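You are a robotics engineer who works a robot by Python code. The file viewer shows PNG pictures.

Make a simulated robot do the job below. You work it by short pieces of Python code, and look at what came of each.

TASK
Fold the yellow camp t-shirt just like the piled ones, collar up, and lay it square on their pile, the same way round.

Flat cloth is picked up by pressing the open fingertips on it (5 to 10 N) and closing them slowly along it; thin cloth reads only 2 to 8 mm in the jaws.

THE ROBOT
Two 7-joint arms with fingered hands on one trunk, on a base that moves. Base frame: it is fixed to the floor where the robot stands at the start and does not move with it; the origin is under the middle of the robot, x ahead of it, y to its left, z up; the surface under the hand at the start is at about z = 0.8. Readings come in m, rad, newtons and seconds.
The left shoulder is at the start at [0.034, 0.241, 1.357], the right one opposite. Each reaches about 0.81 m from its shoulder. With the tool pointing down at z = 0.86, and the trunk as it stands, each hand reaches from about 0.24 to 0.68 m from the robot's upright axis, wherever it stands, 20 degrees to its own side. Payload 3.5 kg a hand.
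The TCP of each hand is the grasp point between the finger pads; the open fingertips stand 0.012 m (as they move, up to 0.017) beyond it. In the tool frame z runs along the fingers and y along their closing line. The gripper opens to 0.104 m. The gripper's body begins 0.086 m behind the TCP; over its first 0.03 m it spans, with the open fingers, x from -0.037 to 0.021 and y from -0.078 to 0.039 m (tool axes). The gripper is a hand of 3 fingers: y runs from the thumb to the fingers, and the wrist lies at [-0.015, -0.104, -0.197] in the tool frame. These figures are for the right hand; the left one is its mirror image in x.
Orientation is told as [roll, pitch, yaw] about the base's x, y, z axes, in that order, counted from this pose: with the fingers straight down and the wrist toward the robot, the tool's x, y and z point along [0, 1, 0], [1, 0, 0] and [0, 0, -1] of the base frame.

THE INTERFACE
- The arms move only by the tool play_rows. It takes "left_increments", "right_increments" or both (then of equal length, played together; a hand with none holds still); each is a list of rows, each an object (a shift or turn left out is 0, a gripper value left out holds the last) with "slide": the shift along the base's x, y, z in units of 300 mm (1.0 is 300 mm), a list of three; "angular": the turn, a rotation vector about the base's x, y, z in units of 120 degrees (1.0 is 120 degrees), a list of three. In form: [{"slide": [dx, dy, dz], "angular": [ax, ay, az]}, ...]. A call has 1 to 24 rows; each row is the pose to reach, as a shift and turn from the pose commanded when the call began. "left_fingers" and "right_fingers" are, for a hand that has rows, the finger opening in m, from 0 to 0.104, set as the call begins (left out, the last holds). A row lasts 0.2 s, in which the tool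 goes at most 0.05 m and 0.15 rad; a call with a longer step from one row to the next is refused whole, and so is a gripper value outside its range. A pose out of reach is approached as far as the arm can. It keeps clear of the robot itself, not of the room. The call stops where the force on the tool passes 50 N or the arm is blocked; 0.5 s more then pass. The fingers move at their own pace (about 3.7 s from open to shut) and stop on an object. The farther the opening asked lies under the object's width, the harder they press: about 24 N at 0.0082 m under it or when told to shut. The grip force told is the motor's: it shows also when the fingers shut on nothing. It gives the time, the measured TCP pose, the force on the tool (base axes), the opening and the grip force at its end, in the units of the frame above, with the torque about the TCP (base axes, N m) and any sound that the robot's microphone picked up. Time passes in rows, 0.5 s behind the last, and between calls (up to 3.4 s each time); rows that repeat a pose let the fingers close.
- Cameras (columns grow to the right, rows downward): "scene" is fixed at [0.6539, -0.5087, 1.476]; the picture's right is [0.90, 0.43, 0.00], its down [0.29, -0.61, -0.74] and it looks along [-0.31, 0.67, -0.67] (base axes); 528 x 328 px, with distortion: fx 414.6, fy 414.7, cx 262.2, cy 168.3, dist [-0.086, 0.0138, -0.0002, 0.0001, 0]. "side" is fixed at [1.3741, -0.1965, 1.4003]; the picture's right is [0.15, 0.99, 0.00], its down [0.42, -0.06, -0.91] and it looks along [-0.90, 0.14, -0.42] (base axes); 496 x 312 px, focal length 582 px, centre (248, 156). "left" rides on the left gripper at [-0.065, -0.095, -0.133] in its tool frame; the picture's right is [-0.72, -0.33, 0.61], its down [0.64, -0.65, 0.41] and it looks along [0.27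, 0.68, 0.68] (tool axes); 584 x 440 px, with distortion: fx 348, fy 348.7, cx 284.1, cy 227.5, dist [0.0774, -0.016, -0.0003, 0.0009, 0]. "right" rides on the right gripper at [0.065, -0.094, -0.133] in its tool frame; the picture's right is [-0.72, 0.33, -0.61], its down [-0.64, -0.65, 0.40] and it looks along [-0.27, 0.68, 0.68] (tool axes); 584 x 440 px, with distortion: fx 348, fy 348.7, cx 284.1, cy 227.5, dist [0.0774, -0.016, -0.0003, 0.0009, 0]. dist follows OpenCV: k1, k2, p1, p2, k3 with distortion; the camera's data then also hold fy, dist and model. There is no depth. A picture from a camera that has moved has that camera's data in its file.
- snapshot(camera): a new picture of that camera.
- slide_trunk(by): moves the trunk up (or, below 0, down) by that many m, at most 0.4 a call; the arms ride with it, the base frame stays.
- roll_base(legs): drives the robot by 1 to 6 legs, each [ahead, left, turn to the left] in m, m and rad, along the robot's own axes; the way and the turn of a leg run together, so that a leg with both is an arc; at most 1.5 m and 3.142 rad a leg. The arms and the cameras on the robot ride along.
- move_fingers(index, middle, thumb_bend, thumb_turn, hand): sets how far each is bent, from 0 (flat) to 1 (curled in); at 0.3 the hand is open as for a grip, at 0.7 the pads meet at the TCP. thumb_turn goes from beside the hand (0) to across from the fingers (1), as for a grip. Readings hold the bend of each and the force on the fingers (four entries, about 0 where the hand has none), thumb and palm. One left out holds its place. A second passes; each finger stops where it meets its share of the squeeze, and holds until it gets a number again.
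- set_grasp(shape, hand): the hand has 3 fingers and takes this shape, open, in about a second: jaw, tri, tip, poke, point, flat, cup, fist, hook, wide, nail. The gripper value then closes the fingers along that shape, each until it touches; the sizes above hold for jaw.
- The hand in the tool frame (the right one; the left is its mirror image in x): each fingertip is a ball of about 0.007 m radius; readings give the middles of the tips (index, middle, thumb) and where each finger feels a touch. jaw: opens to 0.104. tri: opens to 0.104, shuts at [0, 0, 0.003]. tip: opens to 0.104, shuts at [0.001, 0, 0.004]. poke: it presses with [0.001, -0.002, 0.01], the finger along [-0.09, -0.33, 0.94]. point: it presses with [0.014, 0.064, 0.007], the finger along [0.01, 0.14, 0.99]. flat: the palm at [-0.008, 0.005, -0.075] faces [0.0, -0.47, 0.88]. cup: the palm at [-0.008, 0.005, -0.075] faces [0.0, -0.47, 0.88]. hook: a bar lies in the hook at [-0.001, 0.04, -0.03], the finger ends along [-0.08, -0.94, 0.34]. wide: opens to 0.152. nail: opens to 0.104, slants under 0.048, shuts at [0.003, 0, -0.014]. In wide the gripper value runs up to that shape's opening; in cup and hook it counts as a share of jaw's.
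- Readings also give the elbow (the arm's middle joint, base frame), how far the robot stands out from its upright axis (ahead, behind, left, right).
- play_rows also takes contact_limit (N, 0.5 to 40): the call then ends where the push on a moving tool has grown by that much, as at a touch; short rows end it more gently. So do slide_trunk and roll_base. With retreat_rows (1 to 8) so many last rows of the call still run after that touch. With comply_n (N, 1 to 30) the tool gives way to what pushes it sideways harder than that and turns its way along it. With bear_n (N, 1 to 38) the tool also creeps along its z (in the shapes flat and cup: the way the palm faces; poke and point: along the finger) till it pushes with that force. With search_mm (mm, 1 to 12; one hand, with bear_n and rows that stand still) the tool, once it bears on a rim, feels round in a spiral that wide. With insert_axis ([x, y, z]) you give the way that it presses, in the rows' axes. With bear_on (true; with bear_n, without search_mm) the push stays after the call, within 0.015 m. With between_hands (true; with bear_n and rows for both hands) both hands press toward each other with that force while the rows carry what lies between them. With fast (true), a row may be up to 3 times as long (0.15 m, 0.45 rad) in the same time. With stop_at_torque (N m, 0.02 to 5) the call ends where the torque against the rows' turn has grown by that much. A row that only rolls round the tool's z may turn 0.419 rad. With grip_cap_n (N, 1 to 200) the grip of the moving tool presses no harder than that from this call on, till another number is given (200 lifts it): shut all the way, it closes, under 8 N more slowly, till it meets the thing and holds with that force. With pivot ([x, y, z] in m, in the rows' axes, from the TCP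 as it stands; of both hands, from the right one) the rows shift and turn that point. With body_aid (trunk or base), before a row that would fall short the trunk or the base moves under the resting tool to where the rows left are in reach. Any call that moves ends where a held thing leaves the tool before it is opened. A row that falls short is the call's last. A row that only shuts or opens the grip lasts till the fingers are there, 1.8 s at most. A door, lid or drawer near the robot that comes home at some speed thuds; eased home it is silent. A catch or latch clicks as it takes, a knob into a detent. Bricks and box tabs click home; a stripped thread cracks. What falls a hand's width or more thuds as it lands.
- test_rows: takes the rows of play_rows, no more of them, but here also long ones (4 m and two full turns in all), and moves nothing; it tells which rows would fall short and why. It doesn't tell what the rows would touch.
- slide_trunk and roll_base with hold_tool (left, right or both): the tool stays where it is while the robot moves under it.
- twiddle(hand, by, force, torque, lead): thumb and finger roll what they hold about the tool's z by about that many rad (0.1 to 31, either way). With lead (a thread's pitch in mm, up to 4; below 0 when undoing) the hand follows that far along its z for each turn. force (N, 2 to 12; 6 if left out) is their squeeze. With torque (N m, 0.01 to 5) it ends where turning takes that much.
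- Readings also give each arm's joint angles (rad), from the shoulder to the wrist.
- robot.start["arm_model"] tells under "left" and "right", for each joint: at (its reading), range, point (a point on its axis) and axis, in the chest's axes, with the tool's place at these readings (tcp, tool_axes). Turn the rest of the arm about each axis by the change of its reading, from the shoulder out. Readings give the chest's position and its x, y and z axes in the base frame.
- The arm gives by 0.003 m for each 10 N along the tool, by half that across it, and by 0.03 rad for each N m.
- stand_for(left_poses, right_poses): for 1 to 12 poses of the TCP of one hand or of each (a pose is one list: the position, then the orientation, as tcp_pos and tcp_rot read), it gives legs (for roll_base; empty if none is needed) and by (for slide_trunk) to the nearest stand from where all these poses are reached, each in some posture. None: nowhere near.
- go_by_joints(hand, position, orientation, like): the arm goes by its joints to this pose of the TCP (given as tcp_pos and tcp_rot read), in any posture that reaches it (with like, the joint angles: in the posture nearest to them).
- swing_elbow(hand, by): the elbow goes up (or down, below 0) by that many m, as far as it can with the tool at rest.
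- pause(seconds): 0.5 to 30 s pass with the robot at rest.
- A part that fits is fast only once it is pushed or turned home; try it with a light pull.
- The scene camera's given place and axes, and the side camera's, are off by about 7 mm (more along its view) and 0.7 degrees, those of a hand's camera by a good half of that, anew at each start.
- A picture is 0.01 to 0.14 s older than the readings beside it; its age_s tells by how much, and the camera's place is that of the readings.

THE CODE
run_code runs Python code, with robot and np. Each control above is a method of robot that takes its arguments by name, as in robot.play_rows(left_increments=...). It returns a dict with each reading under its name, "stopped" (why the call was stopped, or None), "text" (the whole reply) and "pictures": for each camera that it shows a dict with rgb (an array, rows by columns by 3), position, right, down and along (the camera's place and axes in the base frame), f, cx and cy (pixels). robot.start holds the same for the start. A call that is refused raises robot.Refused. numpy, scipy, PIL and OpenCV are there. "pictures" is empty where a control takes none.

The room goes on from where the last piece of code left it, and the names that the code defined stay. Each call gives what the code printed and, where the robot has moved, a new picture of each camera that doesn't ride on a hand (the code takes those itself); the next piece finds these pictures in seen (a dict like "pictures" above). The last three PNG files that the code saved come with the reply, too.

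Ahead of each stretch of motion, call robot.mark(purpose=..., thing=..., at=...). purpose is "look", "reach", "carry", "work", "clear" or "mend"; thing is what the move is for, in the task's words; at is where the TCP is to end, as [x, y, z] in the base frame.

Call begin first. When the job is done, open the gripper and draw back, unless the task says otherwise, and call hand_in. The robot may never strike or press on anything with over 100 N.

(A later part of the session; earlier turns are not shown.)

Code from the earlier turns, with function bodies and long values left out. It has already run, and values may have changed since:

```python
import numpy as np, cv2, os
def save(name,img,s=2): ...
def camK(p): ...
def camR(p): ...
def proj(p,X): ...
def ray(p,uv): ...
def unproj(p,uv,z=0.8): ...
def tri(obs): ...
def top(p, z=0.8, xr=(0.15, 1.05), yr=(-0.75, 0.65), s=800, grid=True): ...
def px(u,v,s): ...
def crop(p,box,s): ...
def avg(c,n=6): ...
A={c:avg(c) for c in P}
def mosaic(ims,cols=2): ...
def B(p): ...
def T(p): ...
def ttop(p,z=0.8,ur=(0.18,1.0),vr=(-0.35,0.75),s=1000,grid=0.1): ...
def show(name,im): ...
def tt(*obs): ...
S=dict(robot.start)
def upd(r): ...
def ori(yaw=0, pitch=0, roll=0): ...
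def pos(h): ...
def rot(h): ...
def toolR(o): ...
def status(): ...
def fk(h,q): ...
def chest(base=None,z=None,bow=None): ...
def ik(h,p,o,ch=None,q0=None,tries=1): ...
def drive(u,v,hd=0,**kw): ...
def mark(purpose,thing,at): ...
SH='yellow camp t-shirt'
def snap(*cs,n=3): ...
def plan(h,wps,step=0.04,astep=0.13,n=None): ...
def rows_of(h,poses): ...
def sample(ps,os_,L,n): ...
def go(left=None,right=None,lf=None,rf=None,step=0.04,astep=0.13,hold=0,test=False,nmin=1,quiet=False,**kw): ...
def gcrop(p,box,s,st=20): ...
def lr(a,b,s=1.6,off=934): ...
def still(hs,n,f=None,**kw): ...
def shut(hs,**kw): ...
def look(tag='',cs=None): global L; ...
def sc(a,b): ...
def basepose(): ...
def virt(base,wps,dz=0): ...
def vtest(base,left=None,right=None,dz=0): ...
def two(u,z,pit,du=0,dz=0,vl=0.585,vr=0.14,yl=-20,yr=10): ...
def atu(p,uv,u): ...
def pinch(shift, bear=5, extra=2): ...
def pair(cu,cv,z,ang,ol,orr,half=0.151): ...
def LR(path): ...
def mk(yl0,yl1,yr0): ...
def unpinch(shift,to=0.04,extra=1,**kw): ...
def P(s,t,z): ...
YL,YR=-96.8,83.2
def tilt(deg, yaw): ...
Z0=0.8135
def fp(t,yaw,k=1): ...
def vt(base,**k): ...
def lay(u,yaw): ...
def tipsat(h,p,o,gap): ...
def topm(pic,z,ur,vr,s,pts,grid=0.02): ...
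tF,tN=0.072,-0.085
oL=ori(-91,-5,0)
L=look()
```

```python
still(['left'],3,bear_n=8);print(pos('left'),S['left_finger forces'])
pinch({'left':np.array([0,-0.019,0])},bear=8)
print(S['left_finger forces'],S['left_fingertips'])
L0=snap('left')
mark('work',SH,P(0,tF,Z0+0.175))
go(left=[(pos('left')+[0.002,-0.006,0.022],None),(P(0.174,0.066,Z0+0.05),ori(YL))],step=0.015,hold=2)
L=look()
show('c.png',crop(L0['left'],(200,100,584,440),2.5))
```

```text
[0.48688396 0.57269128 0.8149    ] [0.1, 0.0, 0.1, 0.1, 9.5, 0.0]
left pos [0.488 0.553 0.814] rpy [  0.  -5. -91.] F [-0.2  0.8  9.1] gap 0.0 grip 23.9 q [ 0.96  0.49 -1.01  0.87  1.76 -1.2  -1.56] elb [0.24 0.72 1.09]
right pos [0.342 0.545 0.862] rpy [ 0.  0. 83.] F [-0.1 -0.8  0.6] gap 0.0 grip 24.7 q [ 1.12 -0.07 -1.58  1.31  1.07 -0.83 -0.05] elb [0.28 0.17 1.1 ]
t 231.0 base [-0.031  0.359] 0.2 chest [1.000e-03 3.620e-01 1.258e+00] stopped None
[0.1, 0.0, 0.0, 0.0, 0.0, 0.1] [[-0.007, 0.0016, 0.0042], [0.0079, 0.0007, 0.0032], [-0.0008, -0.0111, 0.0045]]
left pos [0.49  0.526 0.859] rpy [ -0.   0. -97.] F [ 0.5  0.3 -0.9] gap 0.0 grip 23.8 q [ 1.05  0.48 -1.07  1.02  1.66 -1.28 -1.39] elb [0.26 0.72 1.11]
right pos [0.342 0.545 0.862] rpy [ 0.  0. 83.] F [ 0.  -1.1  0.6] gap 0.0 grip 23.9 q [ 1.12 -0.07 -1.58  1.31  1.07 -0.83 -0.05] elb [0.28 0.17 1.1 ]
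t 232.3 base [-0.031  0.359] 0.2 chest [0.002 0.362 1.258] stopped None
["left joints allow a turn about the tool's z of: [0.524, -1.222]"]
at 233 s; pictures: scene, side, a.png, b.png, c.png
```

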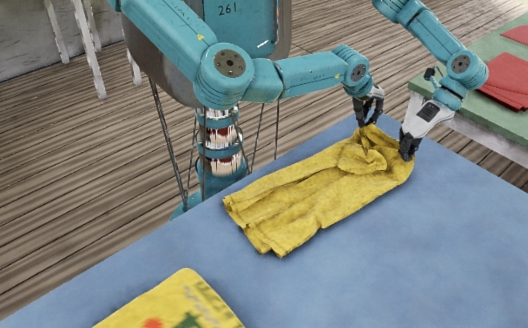

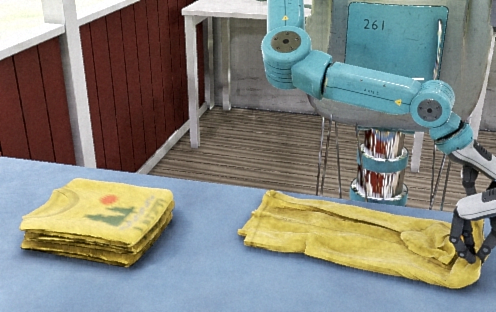

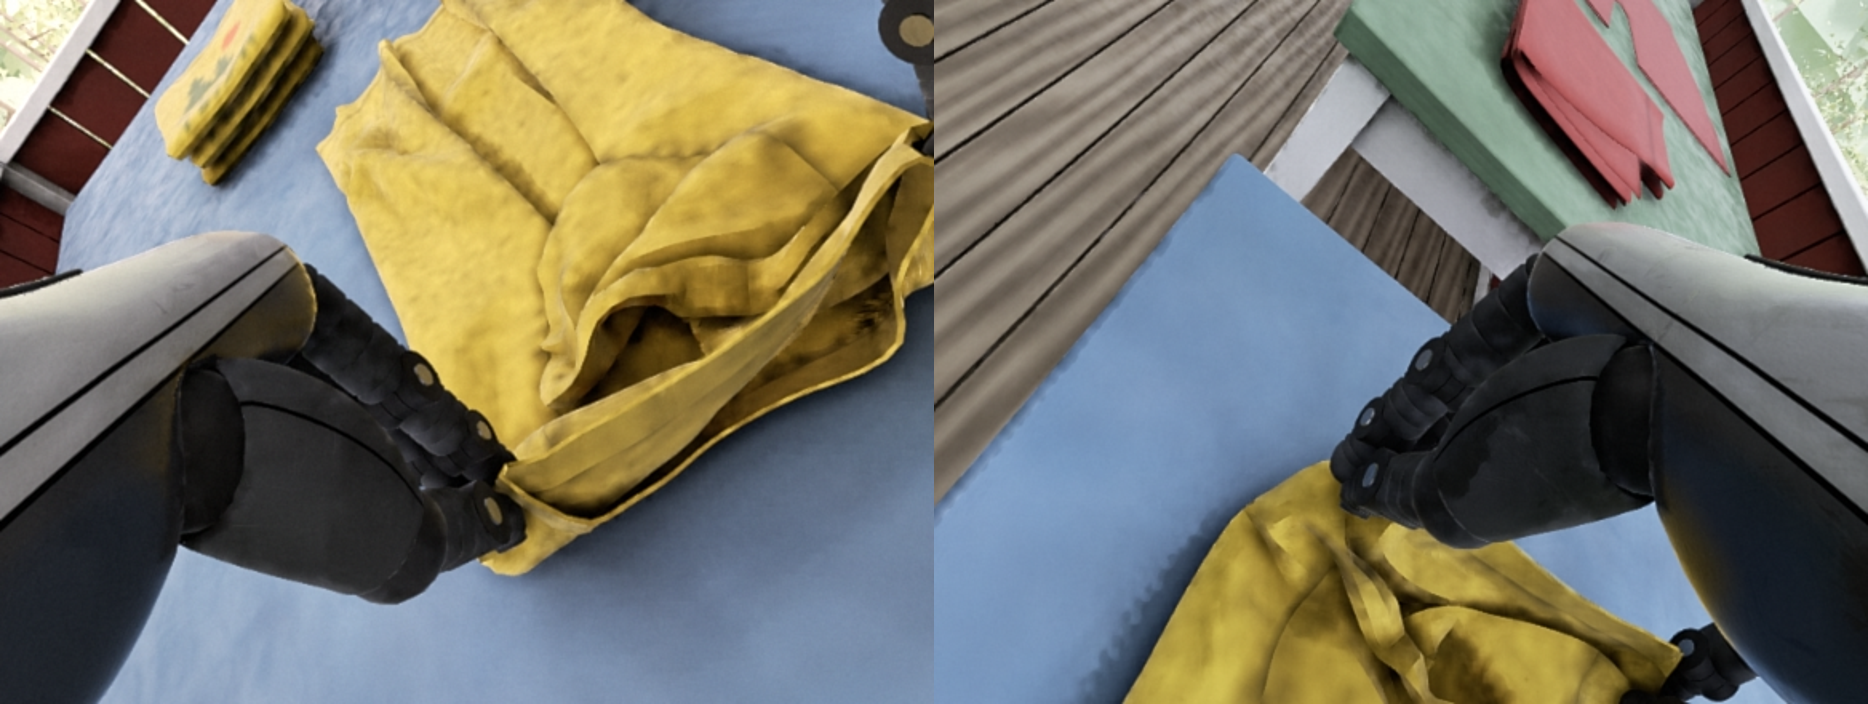

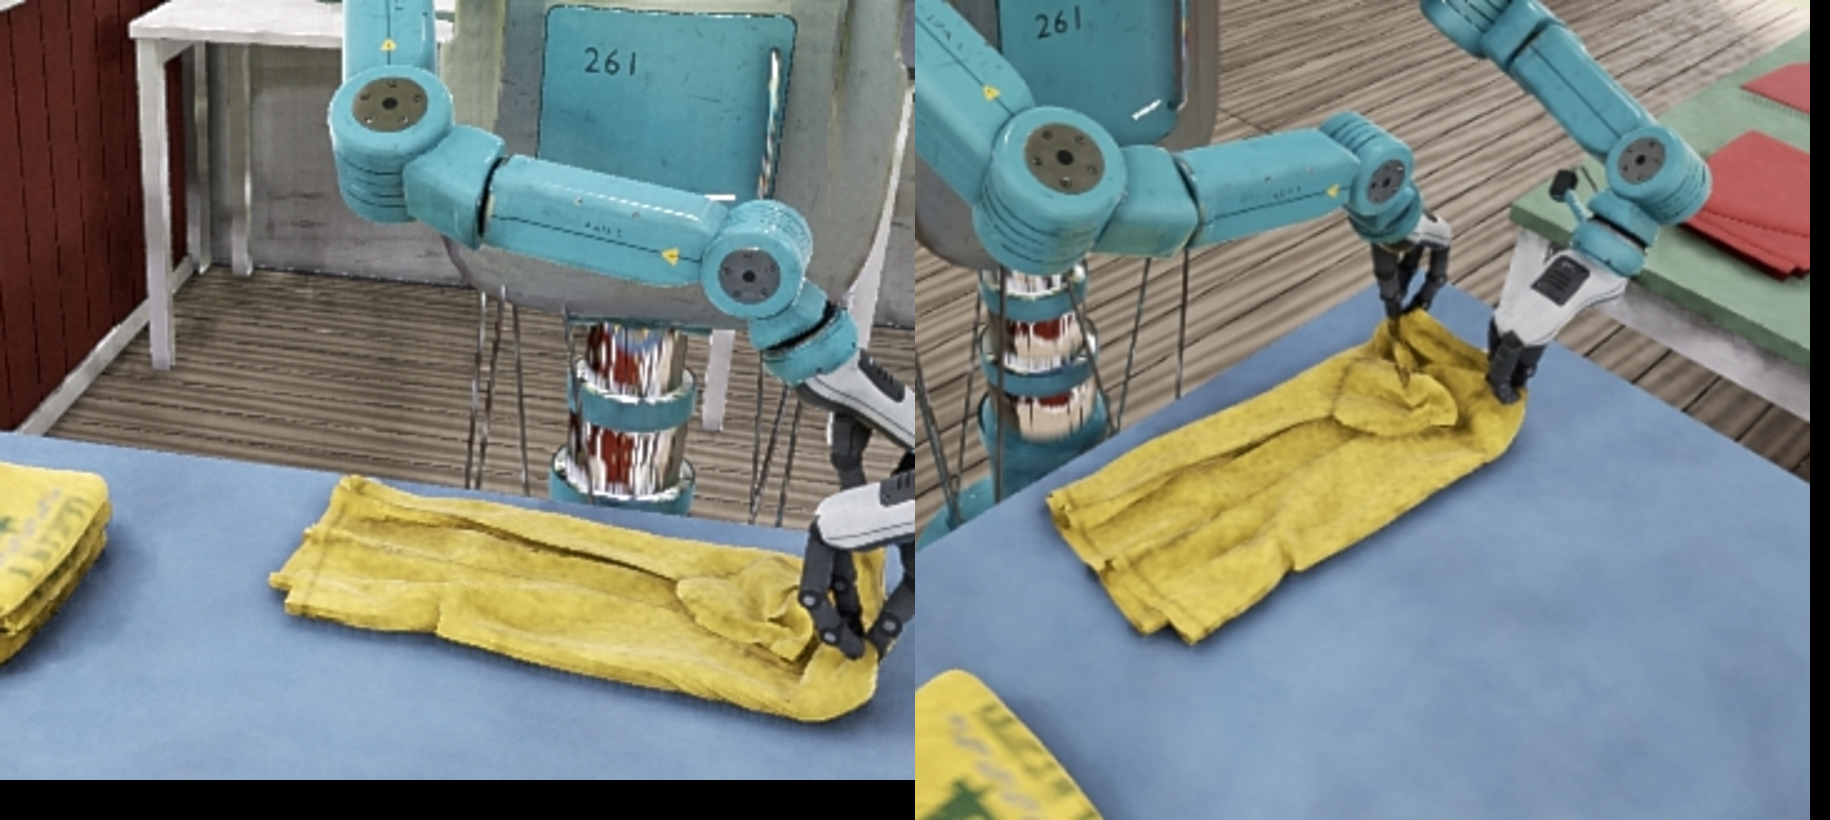

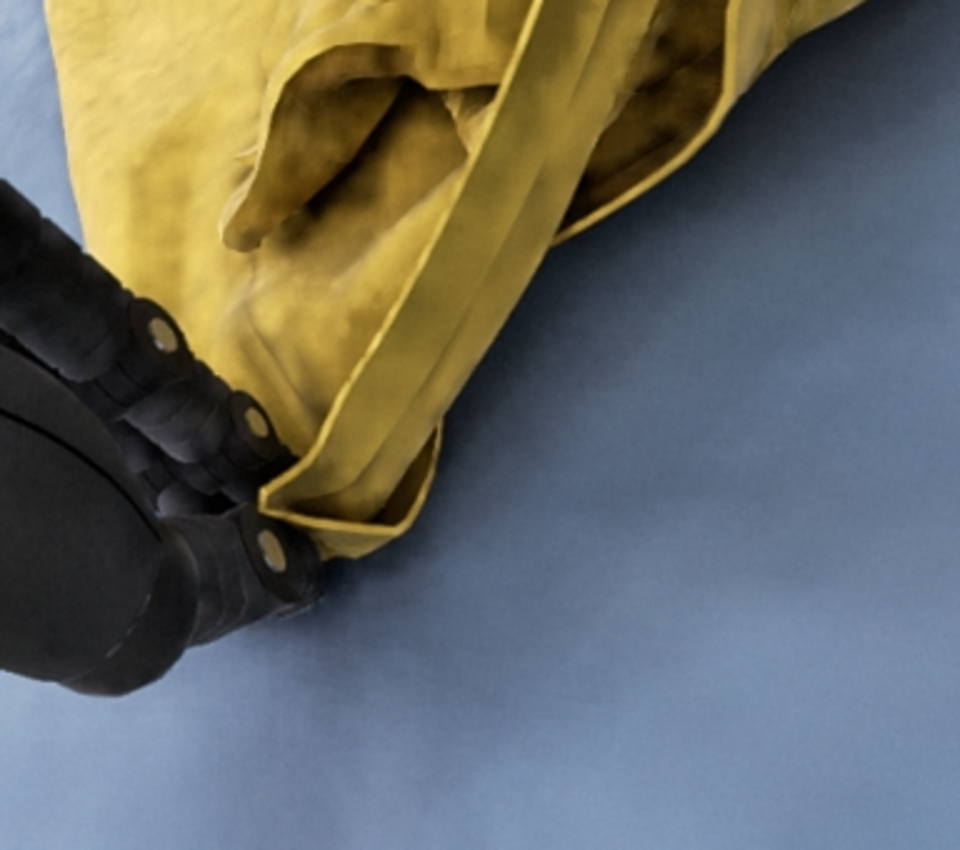

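```python
tF=0.068
pth=[(0.114,0.110,0),(0.045,0.163,0),(0.0,0.178,4)]
go(left=[(P(s,tF,Z0+h),tilt(d,YL)) for s,h,d in pth],right=[(P(s,tN,Z0+h),tilt(d,YR)) for s,h,d in pth],step=0.02)
L=look()
```

```text
left pos [0.473 0.352 0.992] rpy [ -0.   4. -97.] F [ 0.2  0.3 -0.9] gap 0.0 grip 23.5 q [ 1.29  0.21 -1.15  1.22  1.52 -1.34 -0.81] elb [0.31 0.64 1.16]
right pos [0.32  0.37  0.991] rpy [-0. -4. 83.] F [ 0.7 -0.7  0.2] gap 0.0 grip 24.1 q [ 1.26  0.59 -1.4   2.12  1.23 -0.97  0.03] elb [ 0.27 -0.02  1.16]
t 237.1 base [-0.031  0.359] 0.2 chest [0.002 0.362 1.259] stopped None
["left joints allow a turn about the tool's z of: [0.698, -1.222]", "right joints allow a turn about the tool's z of: [2.443, -3.316]"]
at 237 s; pictures: scene, side, a.png, b.png
```

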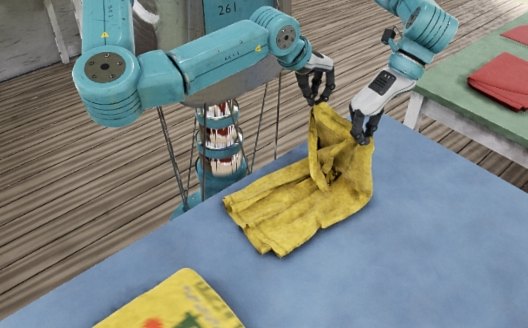

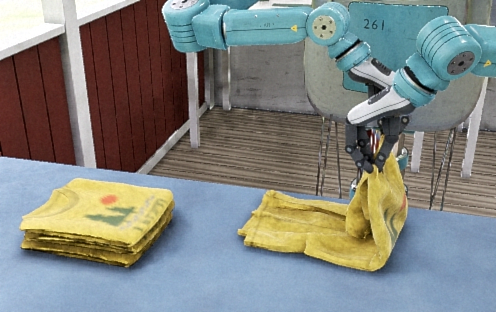

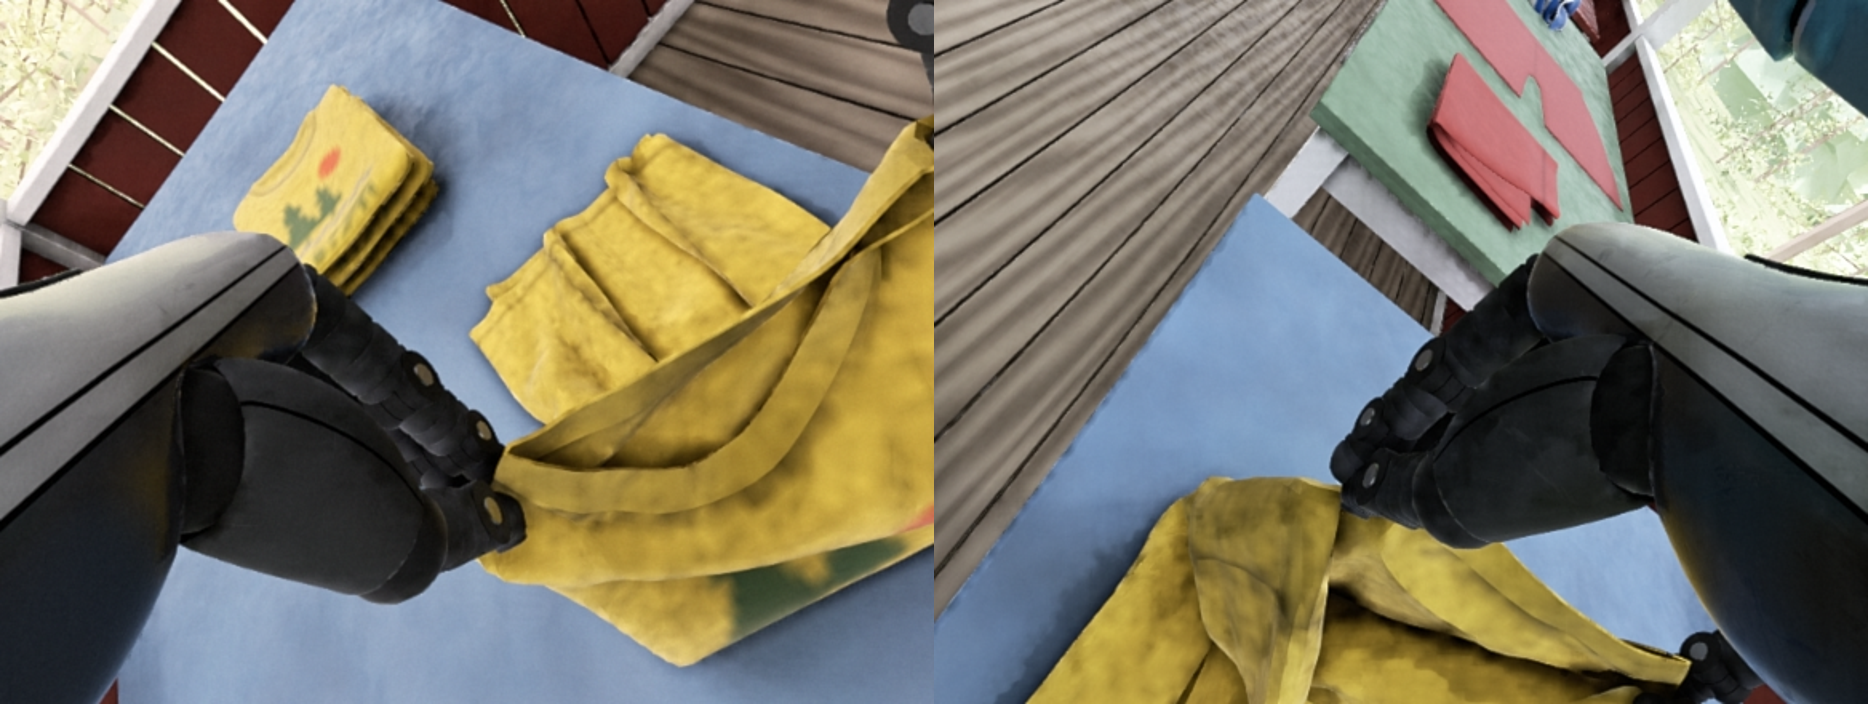

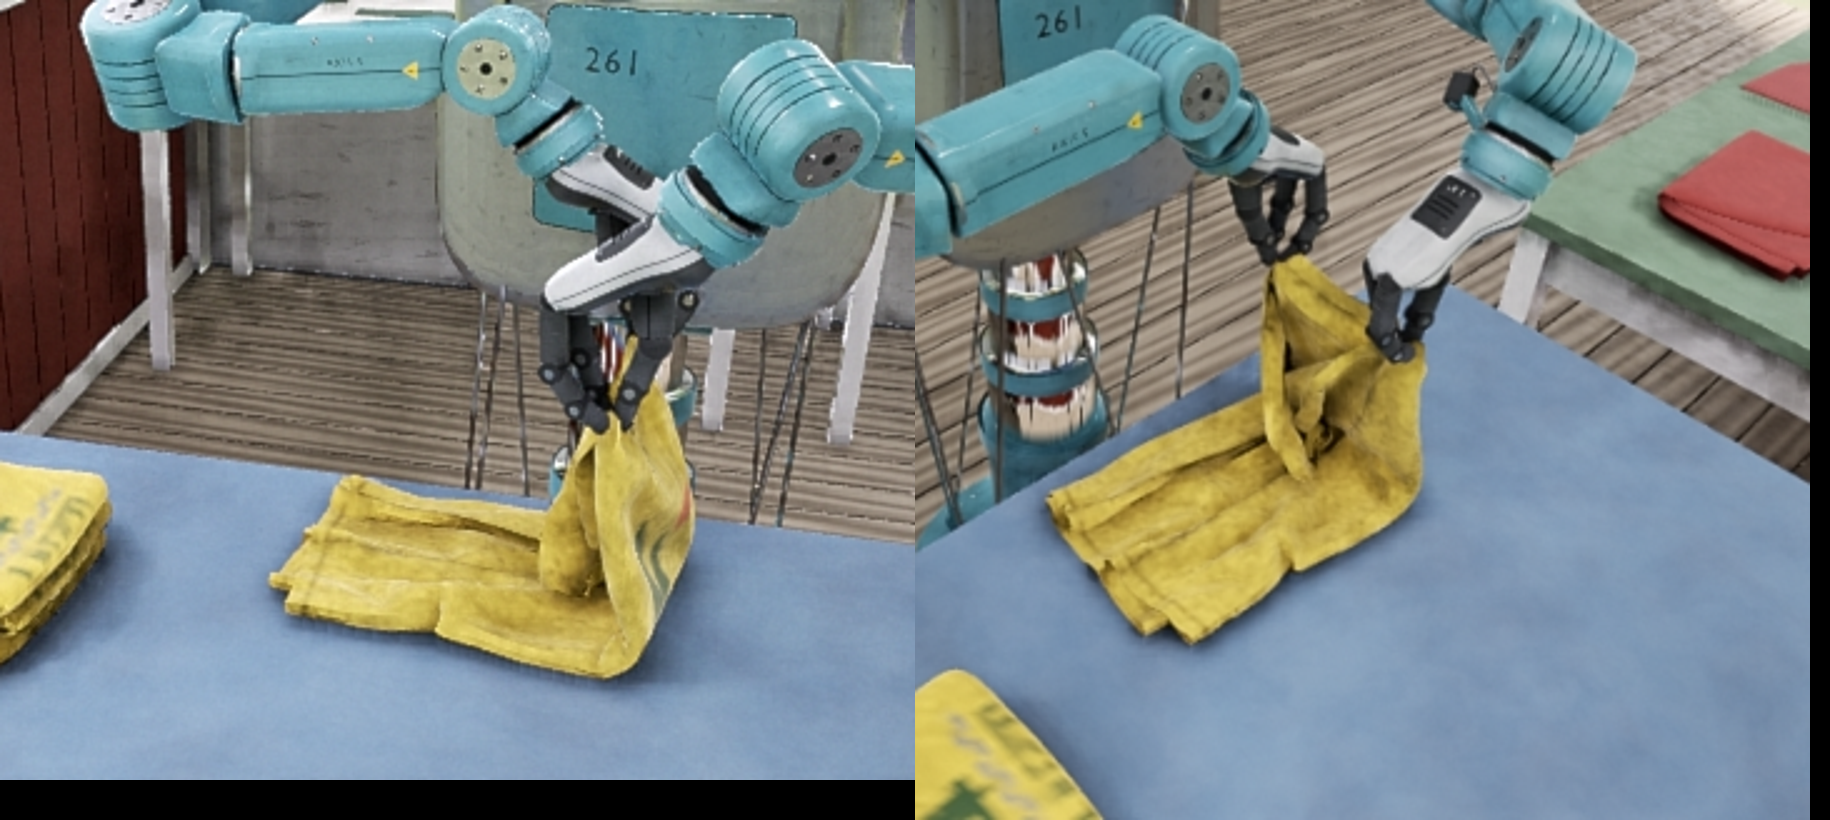

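```python
mark('work',SH,P(-0.21,tF,Z0+0.02))
drive(-0.035,0.17,0,hold_tool='both');status()
pth=[(-0.052,0.163,12),(-0.124,0.112,22),(-0.172,0.066,27)]
go(left=[(P(s,tF,Z0+h),tilt(d,YL)) for s,h,d in pth+[(-0.21,0.02,30)]],right=[(P(s,tN,Z0+h),tilt(d,YR)) for s,h,d in pth+[(-0.21,0.02,30)]],step=0.02,test=True)
```

```text
left pos [0.472 0.35  0.991] rpy [ -0.   4. -97.] F [-0.5 -0.  -0.9] gap 0.0 grip 23.8 q [ 1.24  0.65 -1.07  1.37  1.7  -1.45 -1.07] elb [0.26 0.57 1.16]
right pos [0.32  0.368 0.991] rpy [-0. -4. 83.] F [ 0.6 -0.8  0.5] gap 0.0 grip 24.0 q [ 1.3  -0.04 -1.45  1.59  1.1  -1.    0.16] elb [ 0.3  -0.03  1.15]
t 241.8 base [-0.037  0.171] -0.3 chest [-0.004  0.171  1.259] stopped None
every row is in reach
left fingertips at the last pose, as now bent (base frame): [[0.462, -0.045, 0.829], [0.475, -0.052, 0.83], [0.472, -0.039, 0.836]]
right fingertips at the last pose, as now bent (base frame): [[0.332, 0.033, 0.831], [0.35, 0.028, 0.833], [0.337, 0.026, 0.829]]
at 242 s; pictures: scene, side
```

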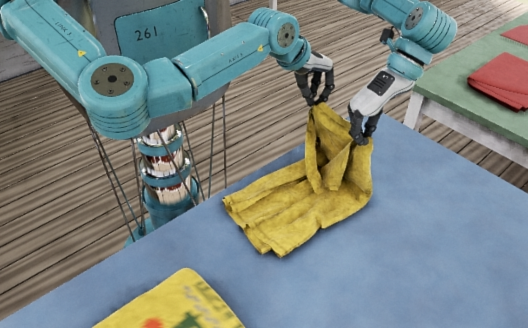

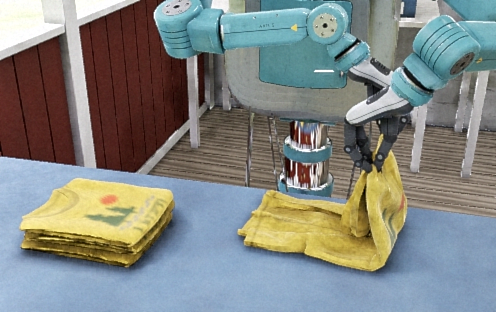

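```python
go(left=[(P(s,tF,Z0+h),tilt(d,YL)) for s,h,d in pth],right=[(P(s,tN,Z0+h),tilt(d,YR)) for s,h,d in pth],step=0.02)
L=look();A42=L
show('c.png',mosaic([topm(L['left'],0.808,(0.22,0.56),(0.06,0.42),2400,[]),topm(L['right'],0.808,(0.22,0.56),(0.06,0.42),2400,[])]))
```

```text
left pos [0.452 0.182 0.879] rpy [  0.  27. -97.] F [-0.2 -0.1 -0.4] gap 0.0 grip 24.2 q [ 1.23  0.06 -1.39  1.08  1.23 -1.36 -0.71] elb [0.29 0.4  1.14]
right pos [0.3   0.2   0.879] rpy [ -0. -27.  83.] F [ 1.8 -1.5 -0.5] gap 0.0 grip 24.1 q [ 1.06  0.67 -1.74  1.91  1.33 -0.15 -0.44] elb [ 0.22 -0.23  1.11]
t 245.2 base [-0.037  0.171] -0.3 chest [-0.004  0.171  1.259] stopped None
["left joints allow a turn about the tool's z of: [0.349, -1.222]", "right joints allow a turn about the tool's z of: [0.0, 0.0]"]
at 246 s; pictures: scene, side, a.png, b.png, c.png
```

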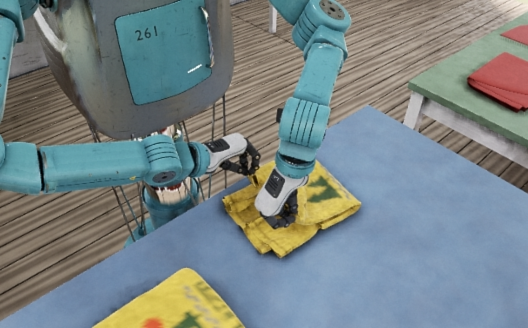

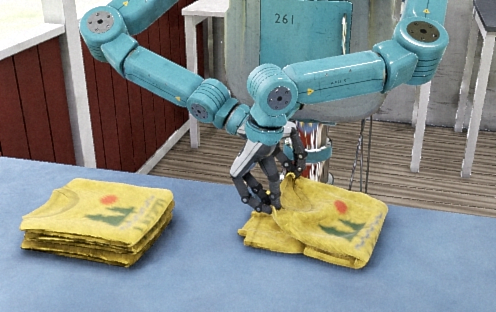

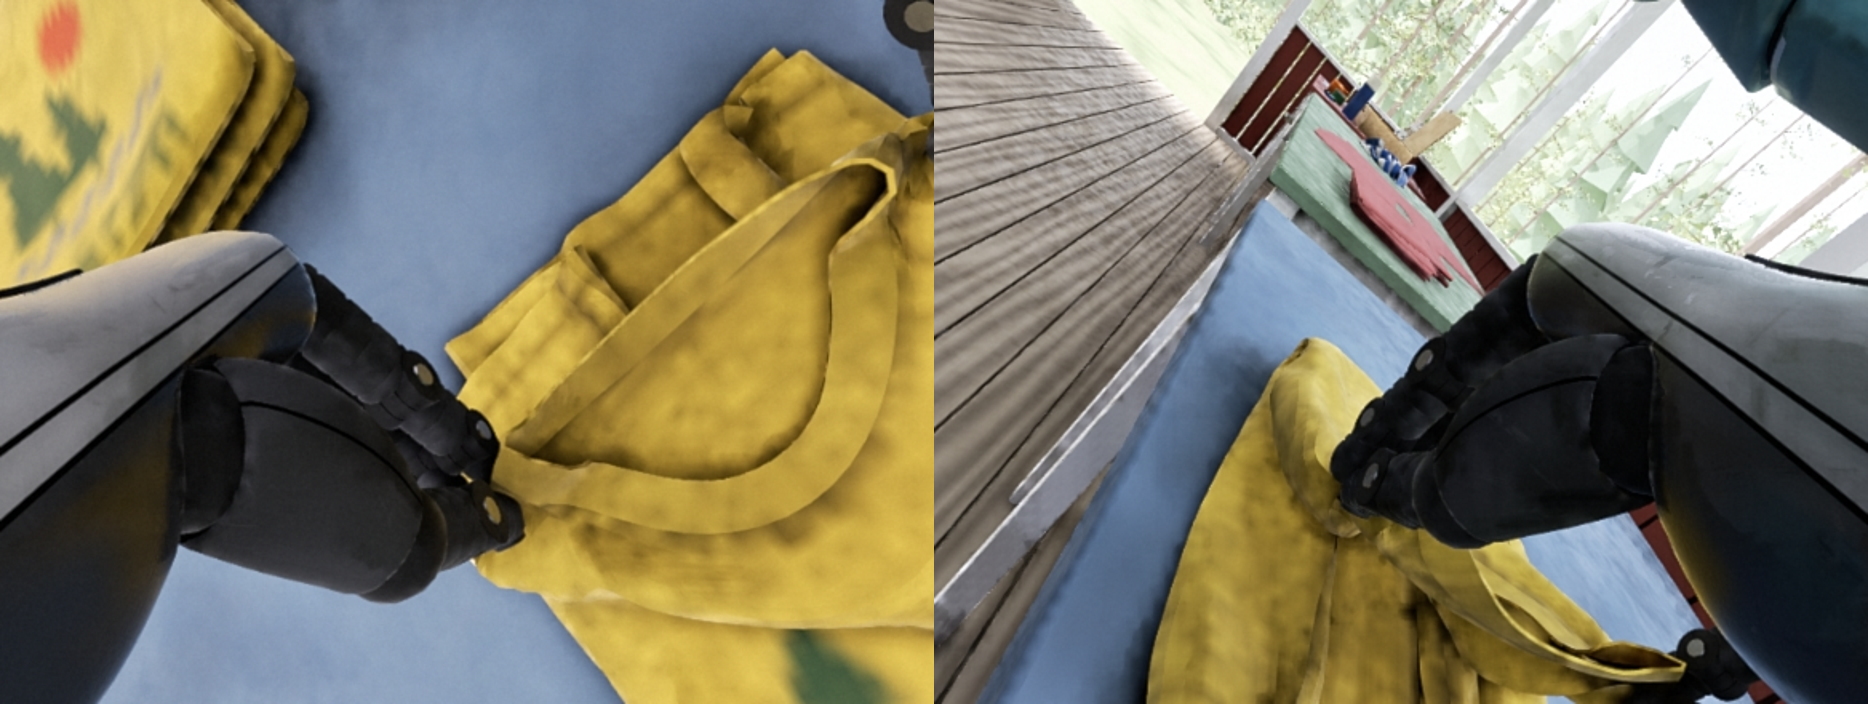

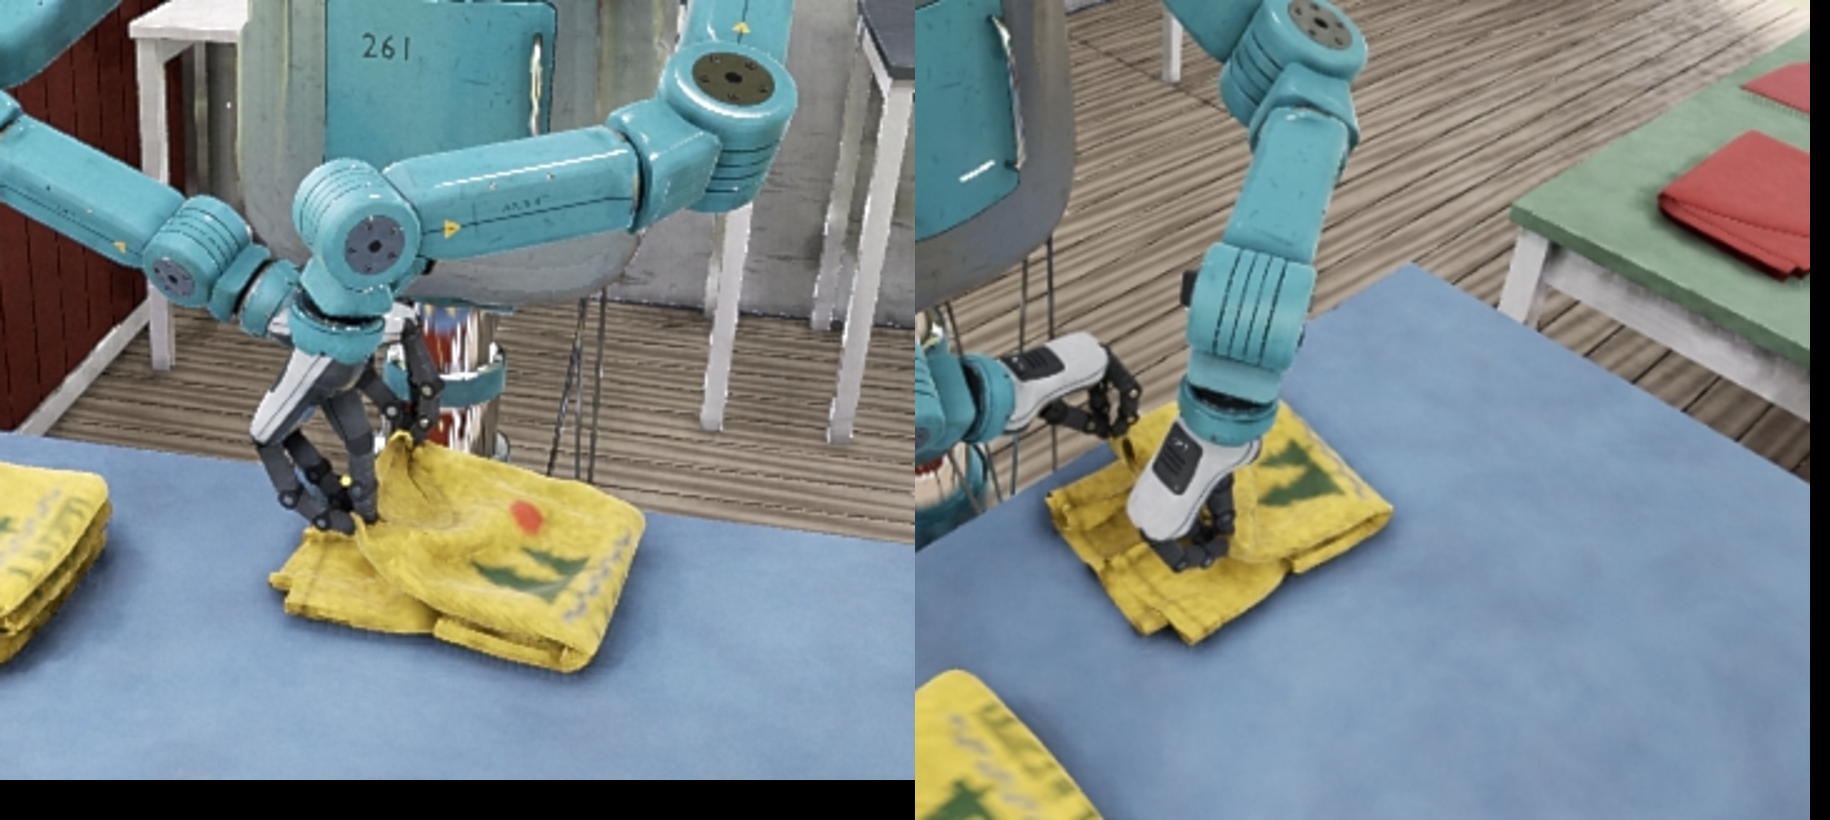

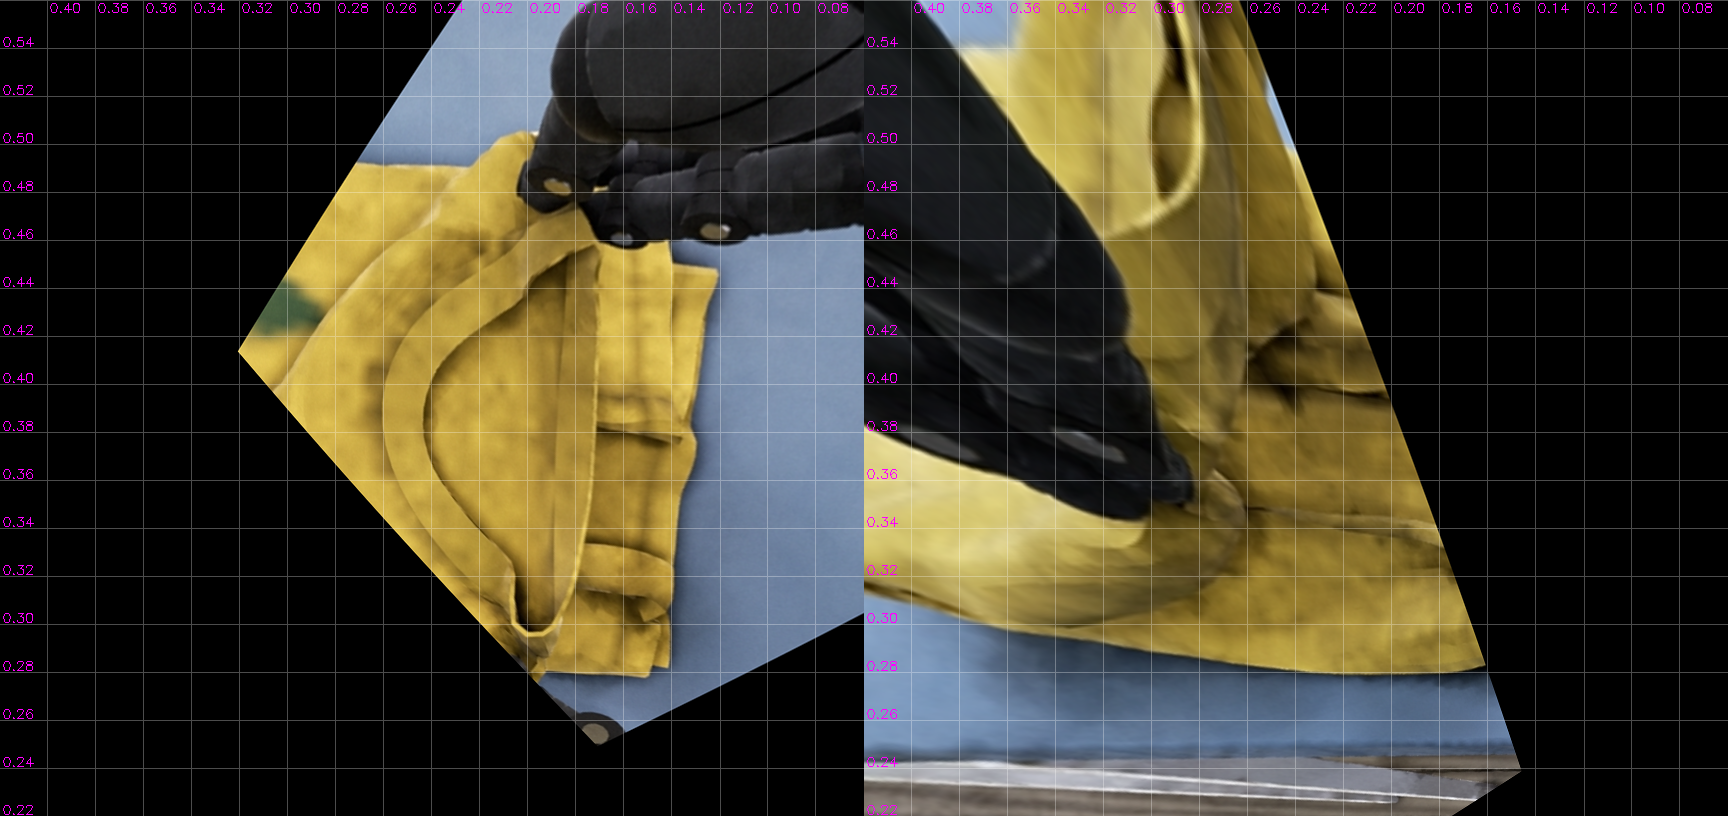

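```python
show('a.png',mosaic([ttop(L['side'],0.822,(0.25,0.55),(0.08,0.43),2400,0.05),ttop(L['side'],0.86,(0.35,0.65),(-0.31,0.04),2400,0.05)]))
show('b.png',mosaic([ttop(L['scene'],0.822,(0.25,0.55),(0.08,0.43),2400,0.05),ttop(A['scene'],0.86,(0.35,0.65),(-0.31,0.04),2400,0.05)]))
show('c.png',crop(L['side'],(220,140,400,290),8))
```

```text
at 246 s; pictures: a.png, b.png, c.png
```

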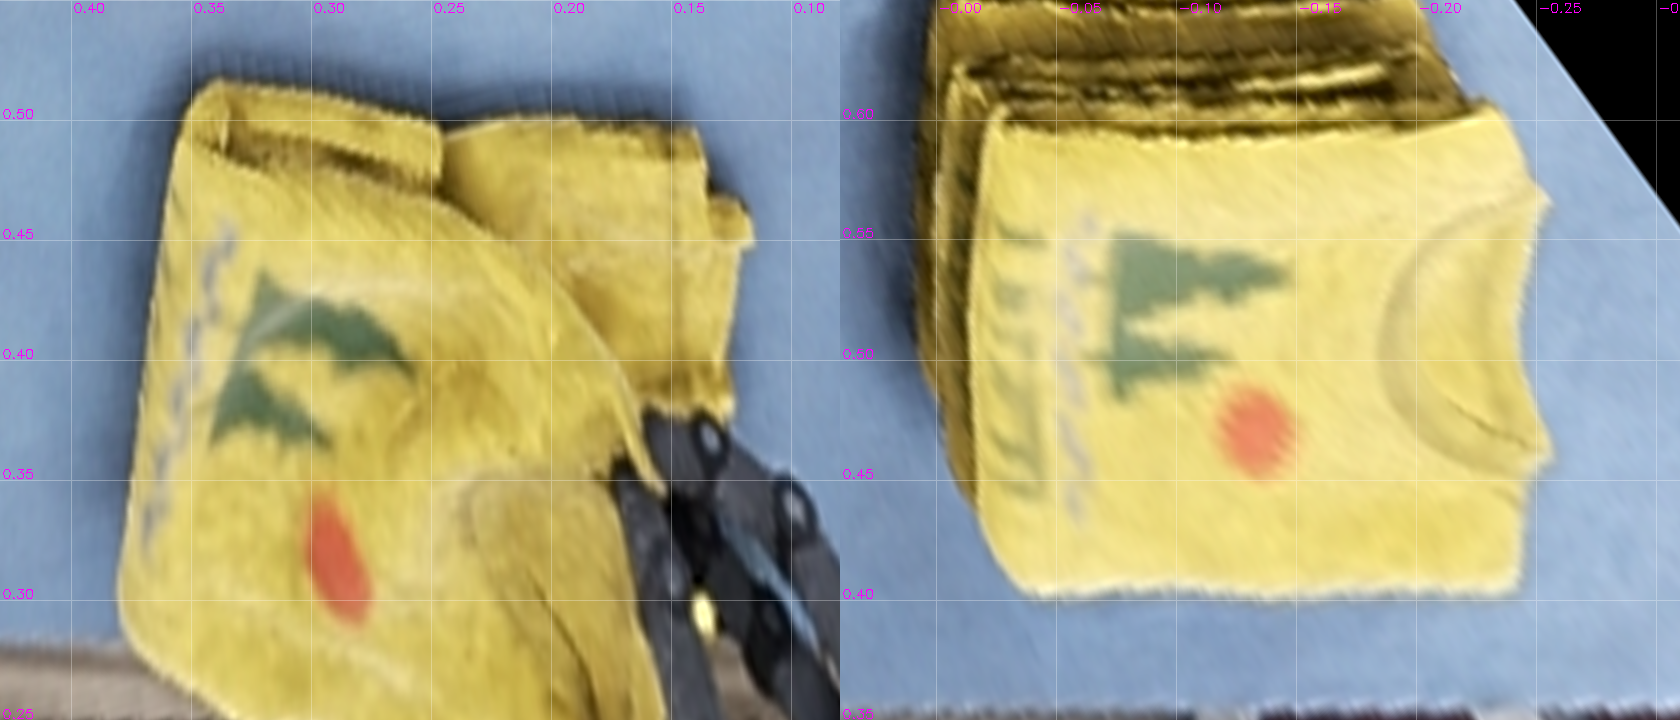

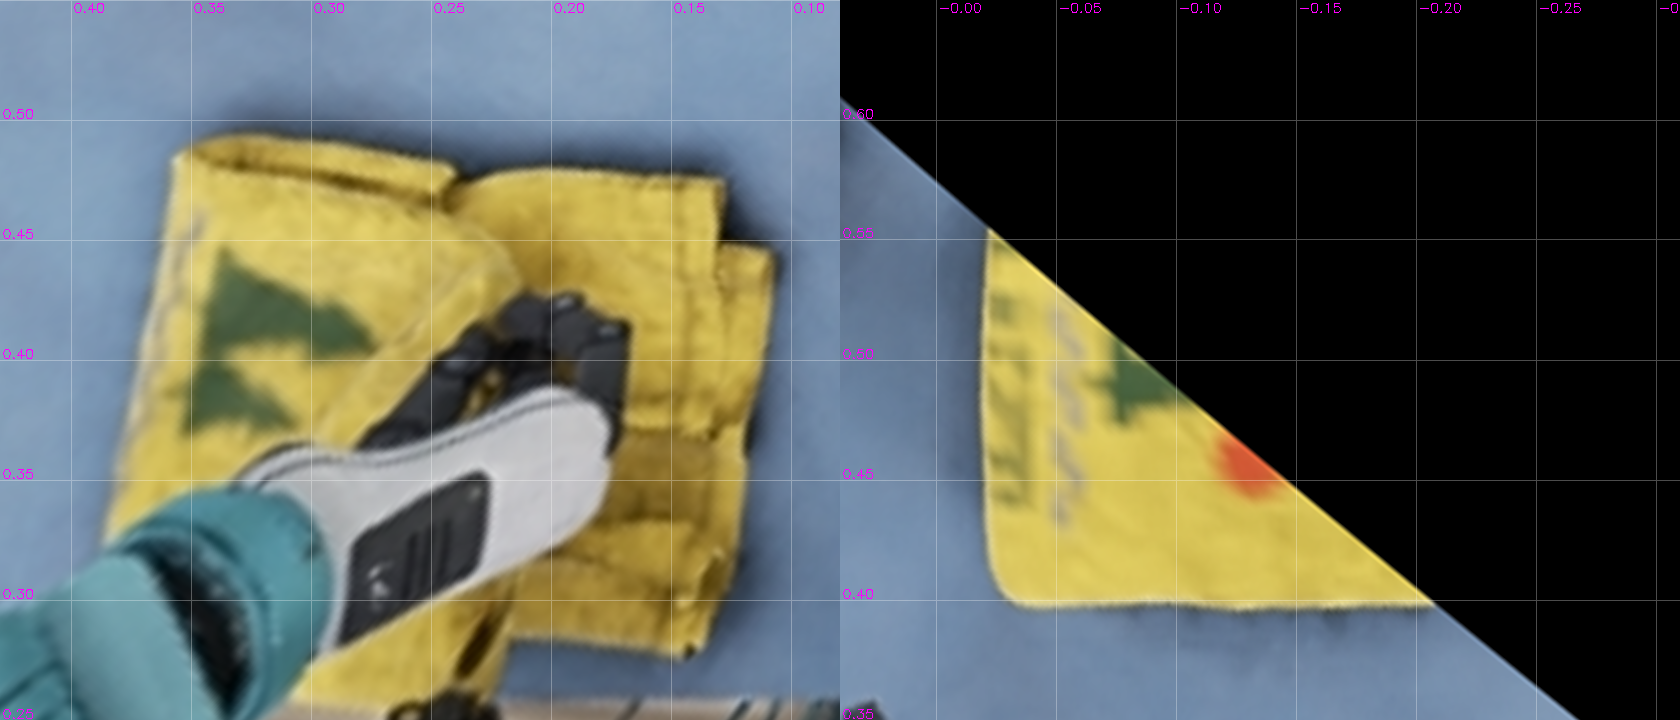

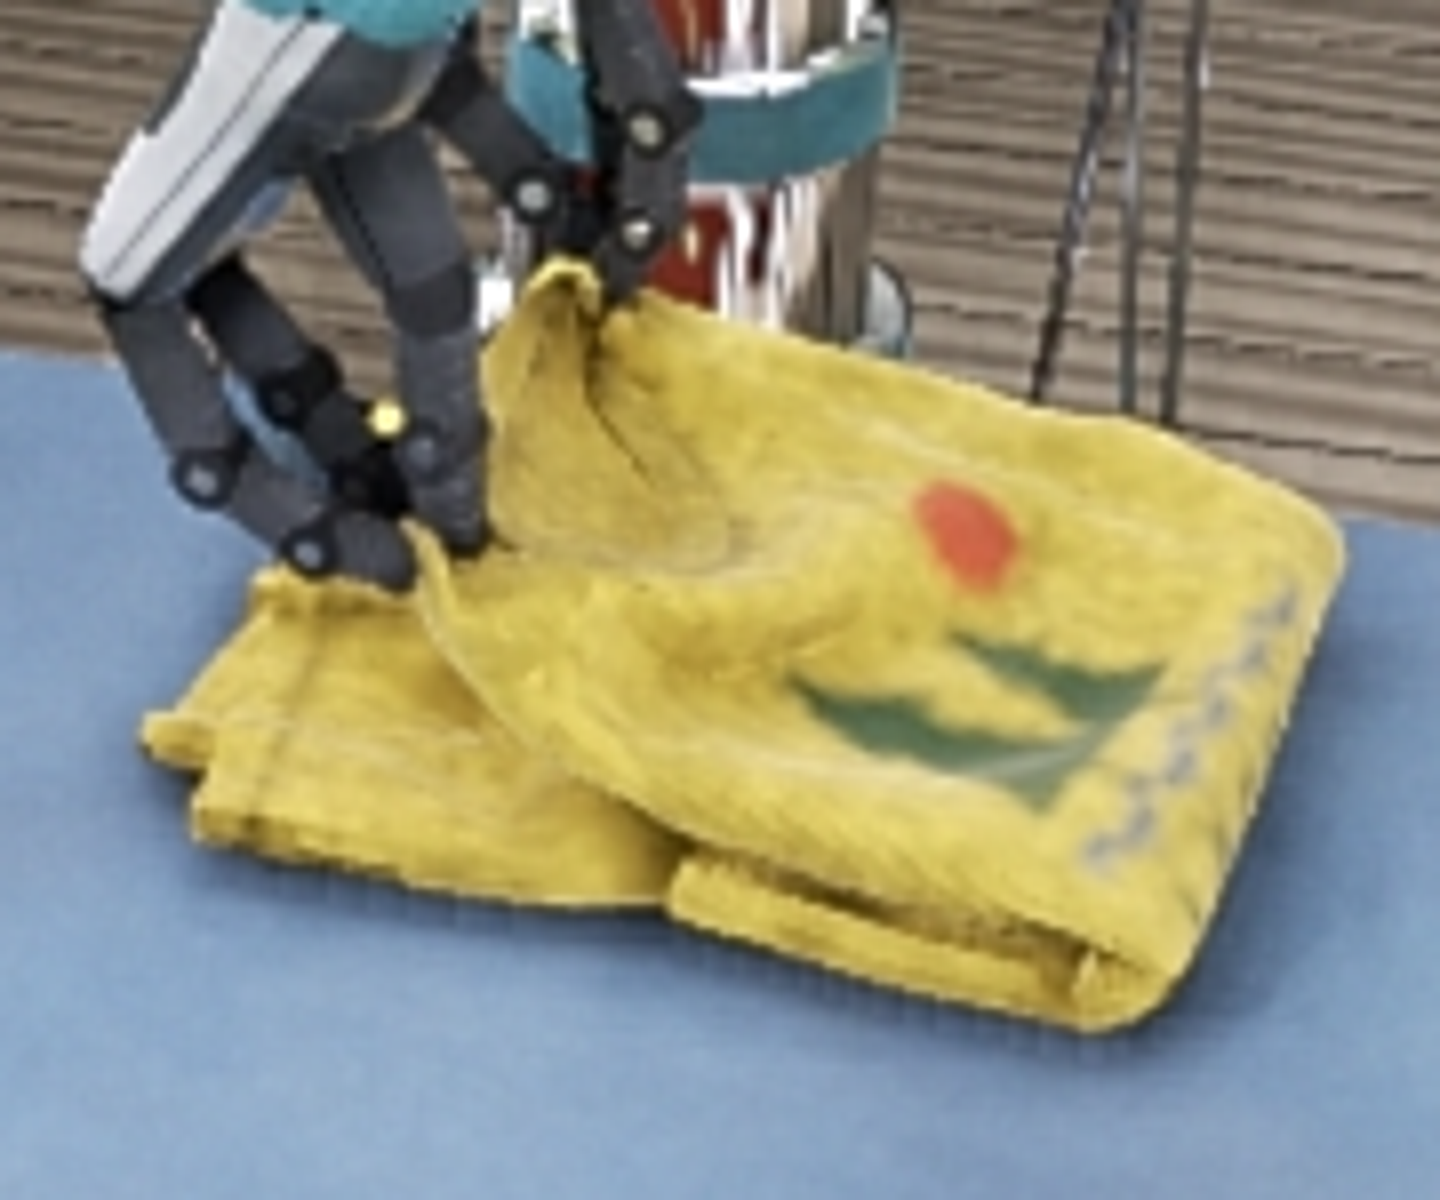

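```python
pth=[(-0.197,0.066,27),(-0.213,0.046,27),(-0.217,0.022,27)]
go(left=[(P(s,tF,Z0+h),tilt(d,YL)) for s,h,d in pth],right=[(P(s,tN,Z0+h),tilt(d,YR)) for s,h,d in pth],step=0.012)
L=look();A43=L
show('c.png',mosaic([topm(L['left'],0.815,(0.24,0.54),(0.06,0.36),2600,[]),ttop(L['side'],0.822,(0.25,0.55),(0.06,0.41),2600,0.05)]))
```

```text
left pos [0.446 0.136 0.836] rpy [ -0.  27. -97.] F [-0.2 -0.3 -0.9] gap 0.0 grip 24.2 q [ 1.22 -0.14 -1.5   0.76  1.3  -1.23 -0.78] elb [0.28 0.34 1.13]
right pos [0.295 0.154 0.836] rpy [  0. -27.  83.] F [ 1.7 -1.4 -0.3] gap 0.0 grip 24.0 q [ 0.79  0.76 -1.51  1.82  1.91 -0.28 -1.22] elb [ 0.17 -0.26  1.08]
t 250.7 base [-0.037  0.171] -0.3 chest [-0.004  0.171  1.258] stopped None
["left joints allow a turn about the tool's z of: [0.175, -1.222]", "right joints allow a turn about the tool's z of: [1.222, -4.363]"]
at 251 s; pictures: scene, side, a.png, b.png, c.png
```

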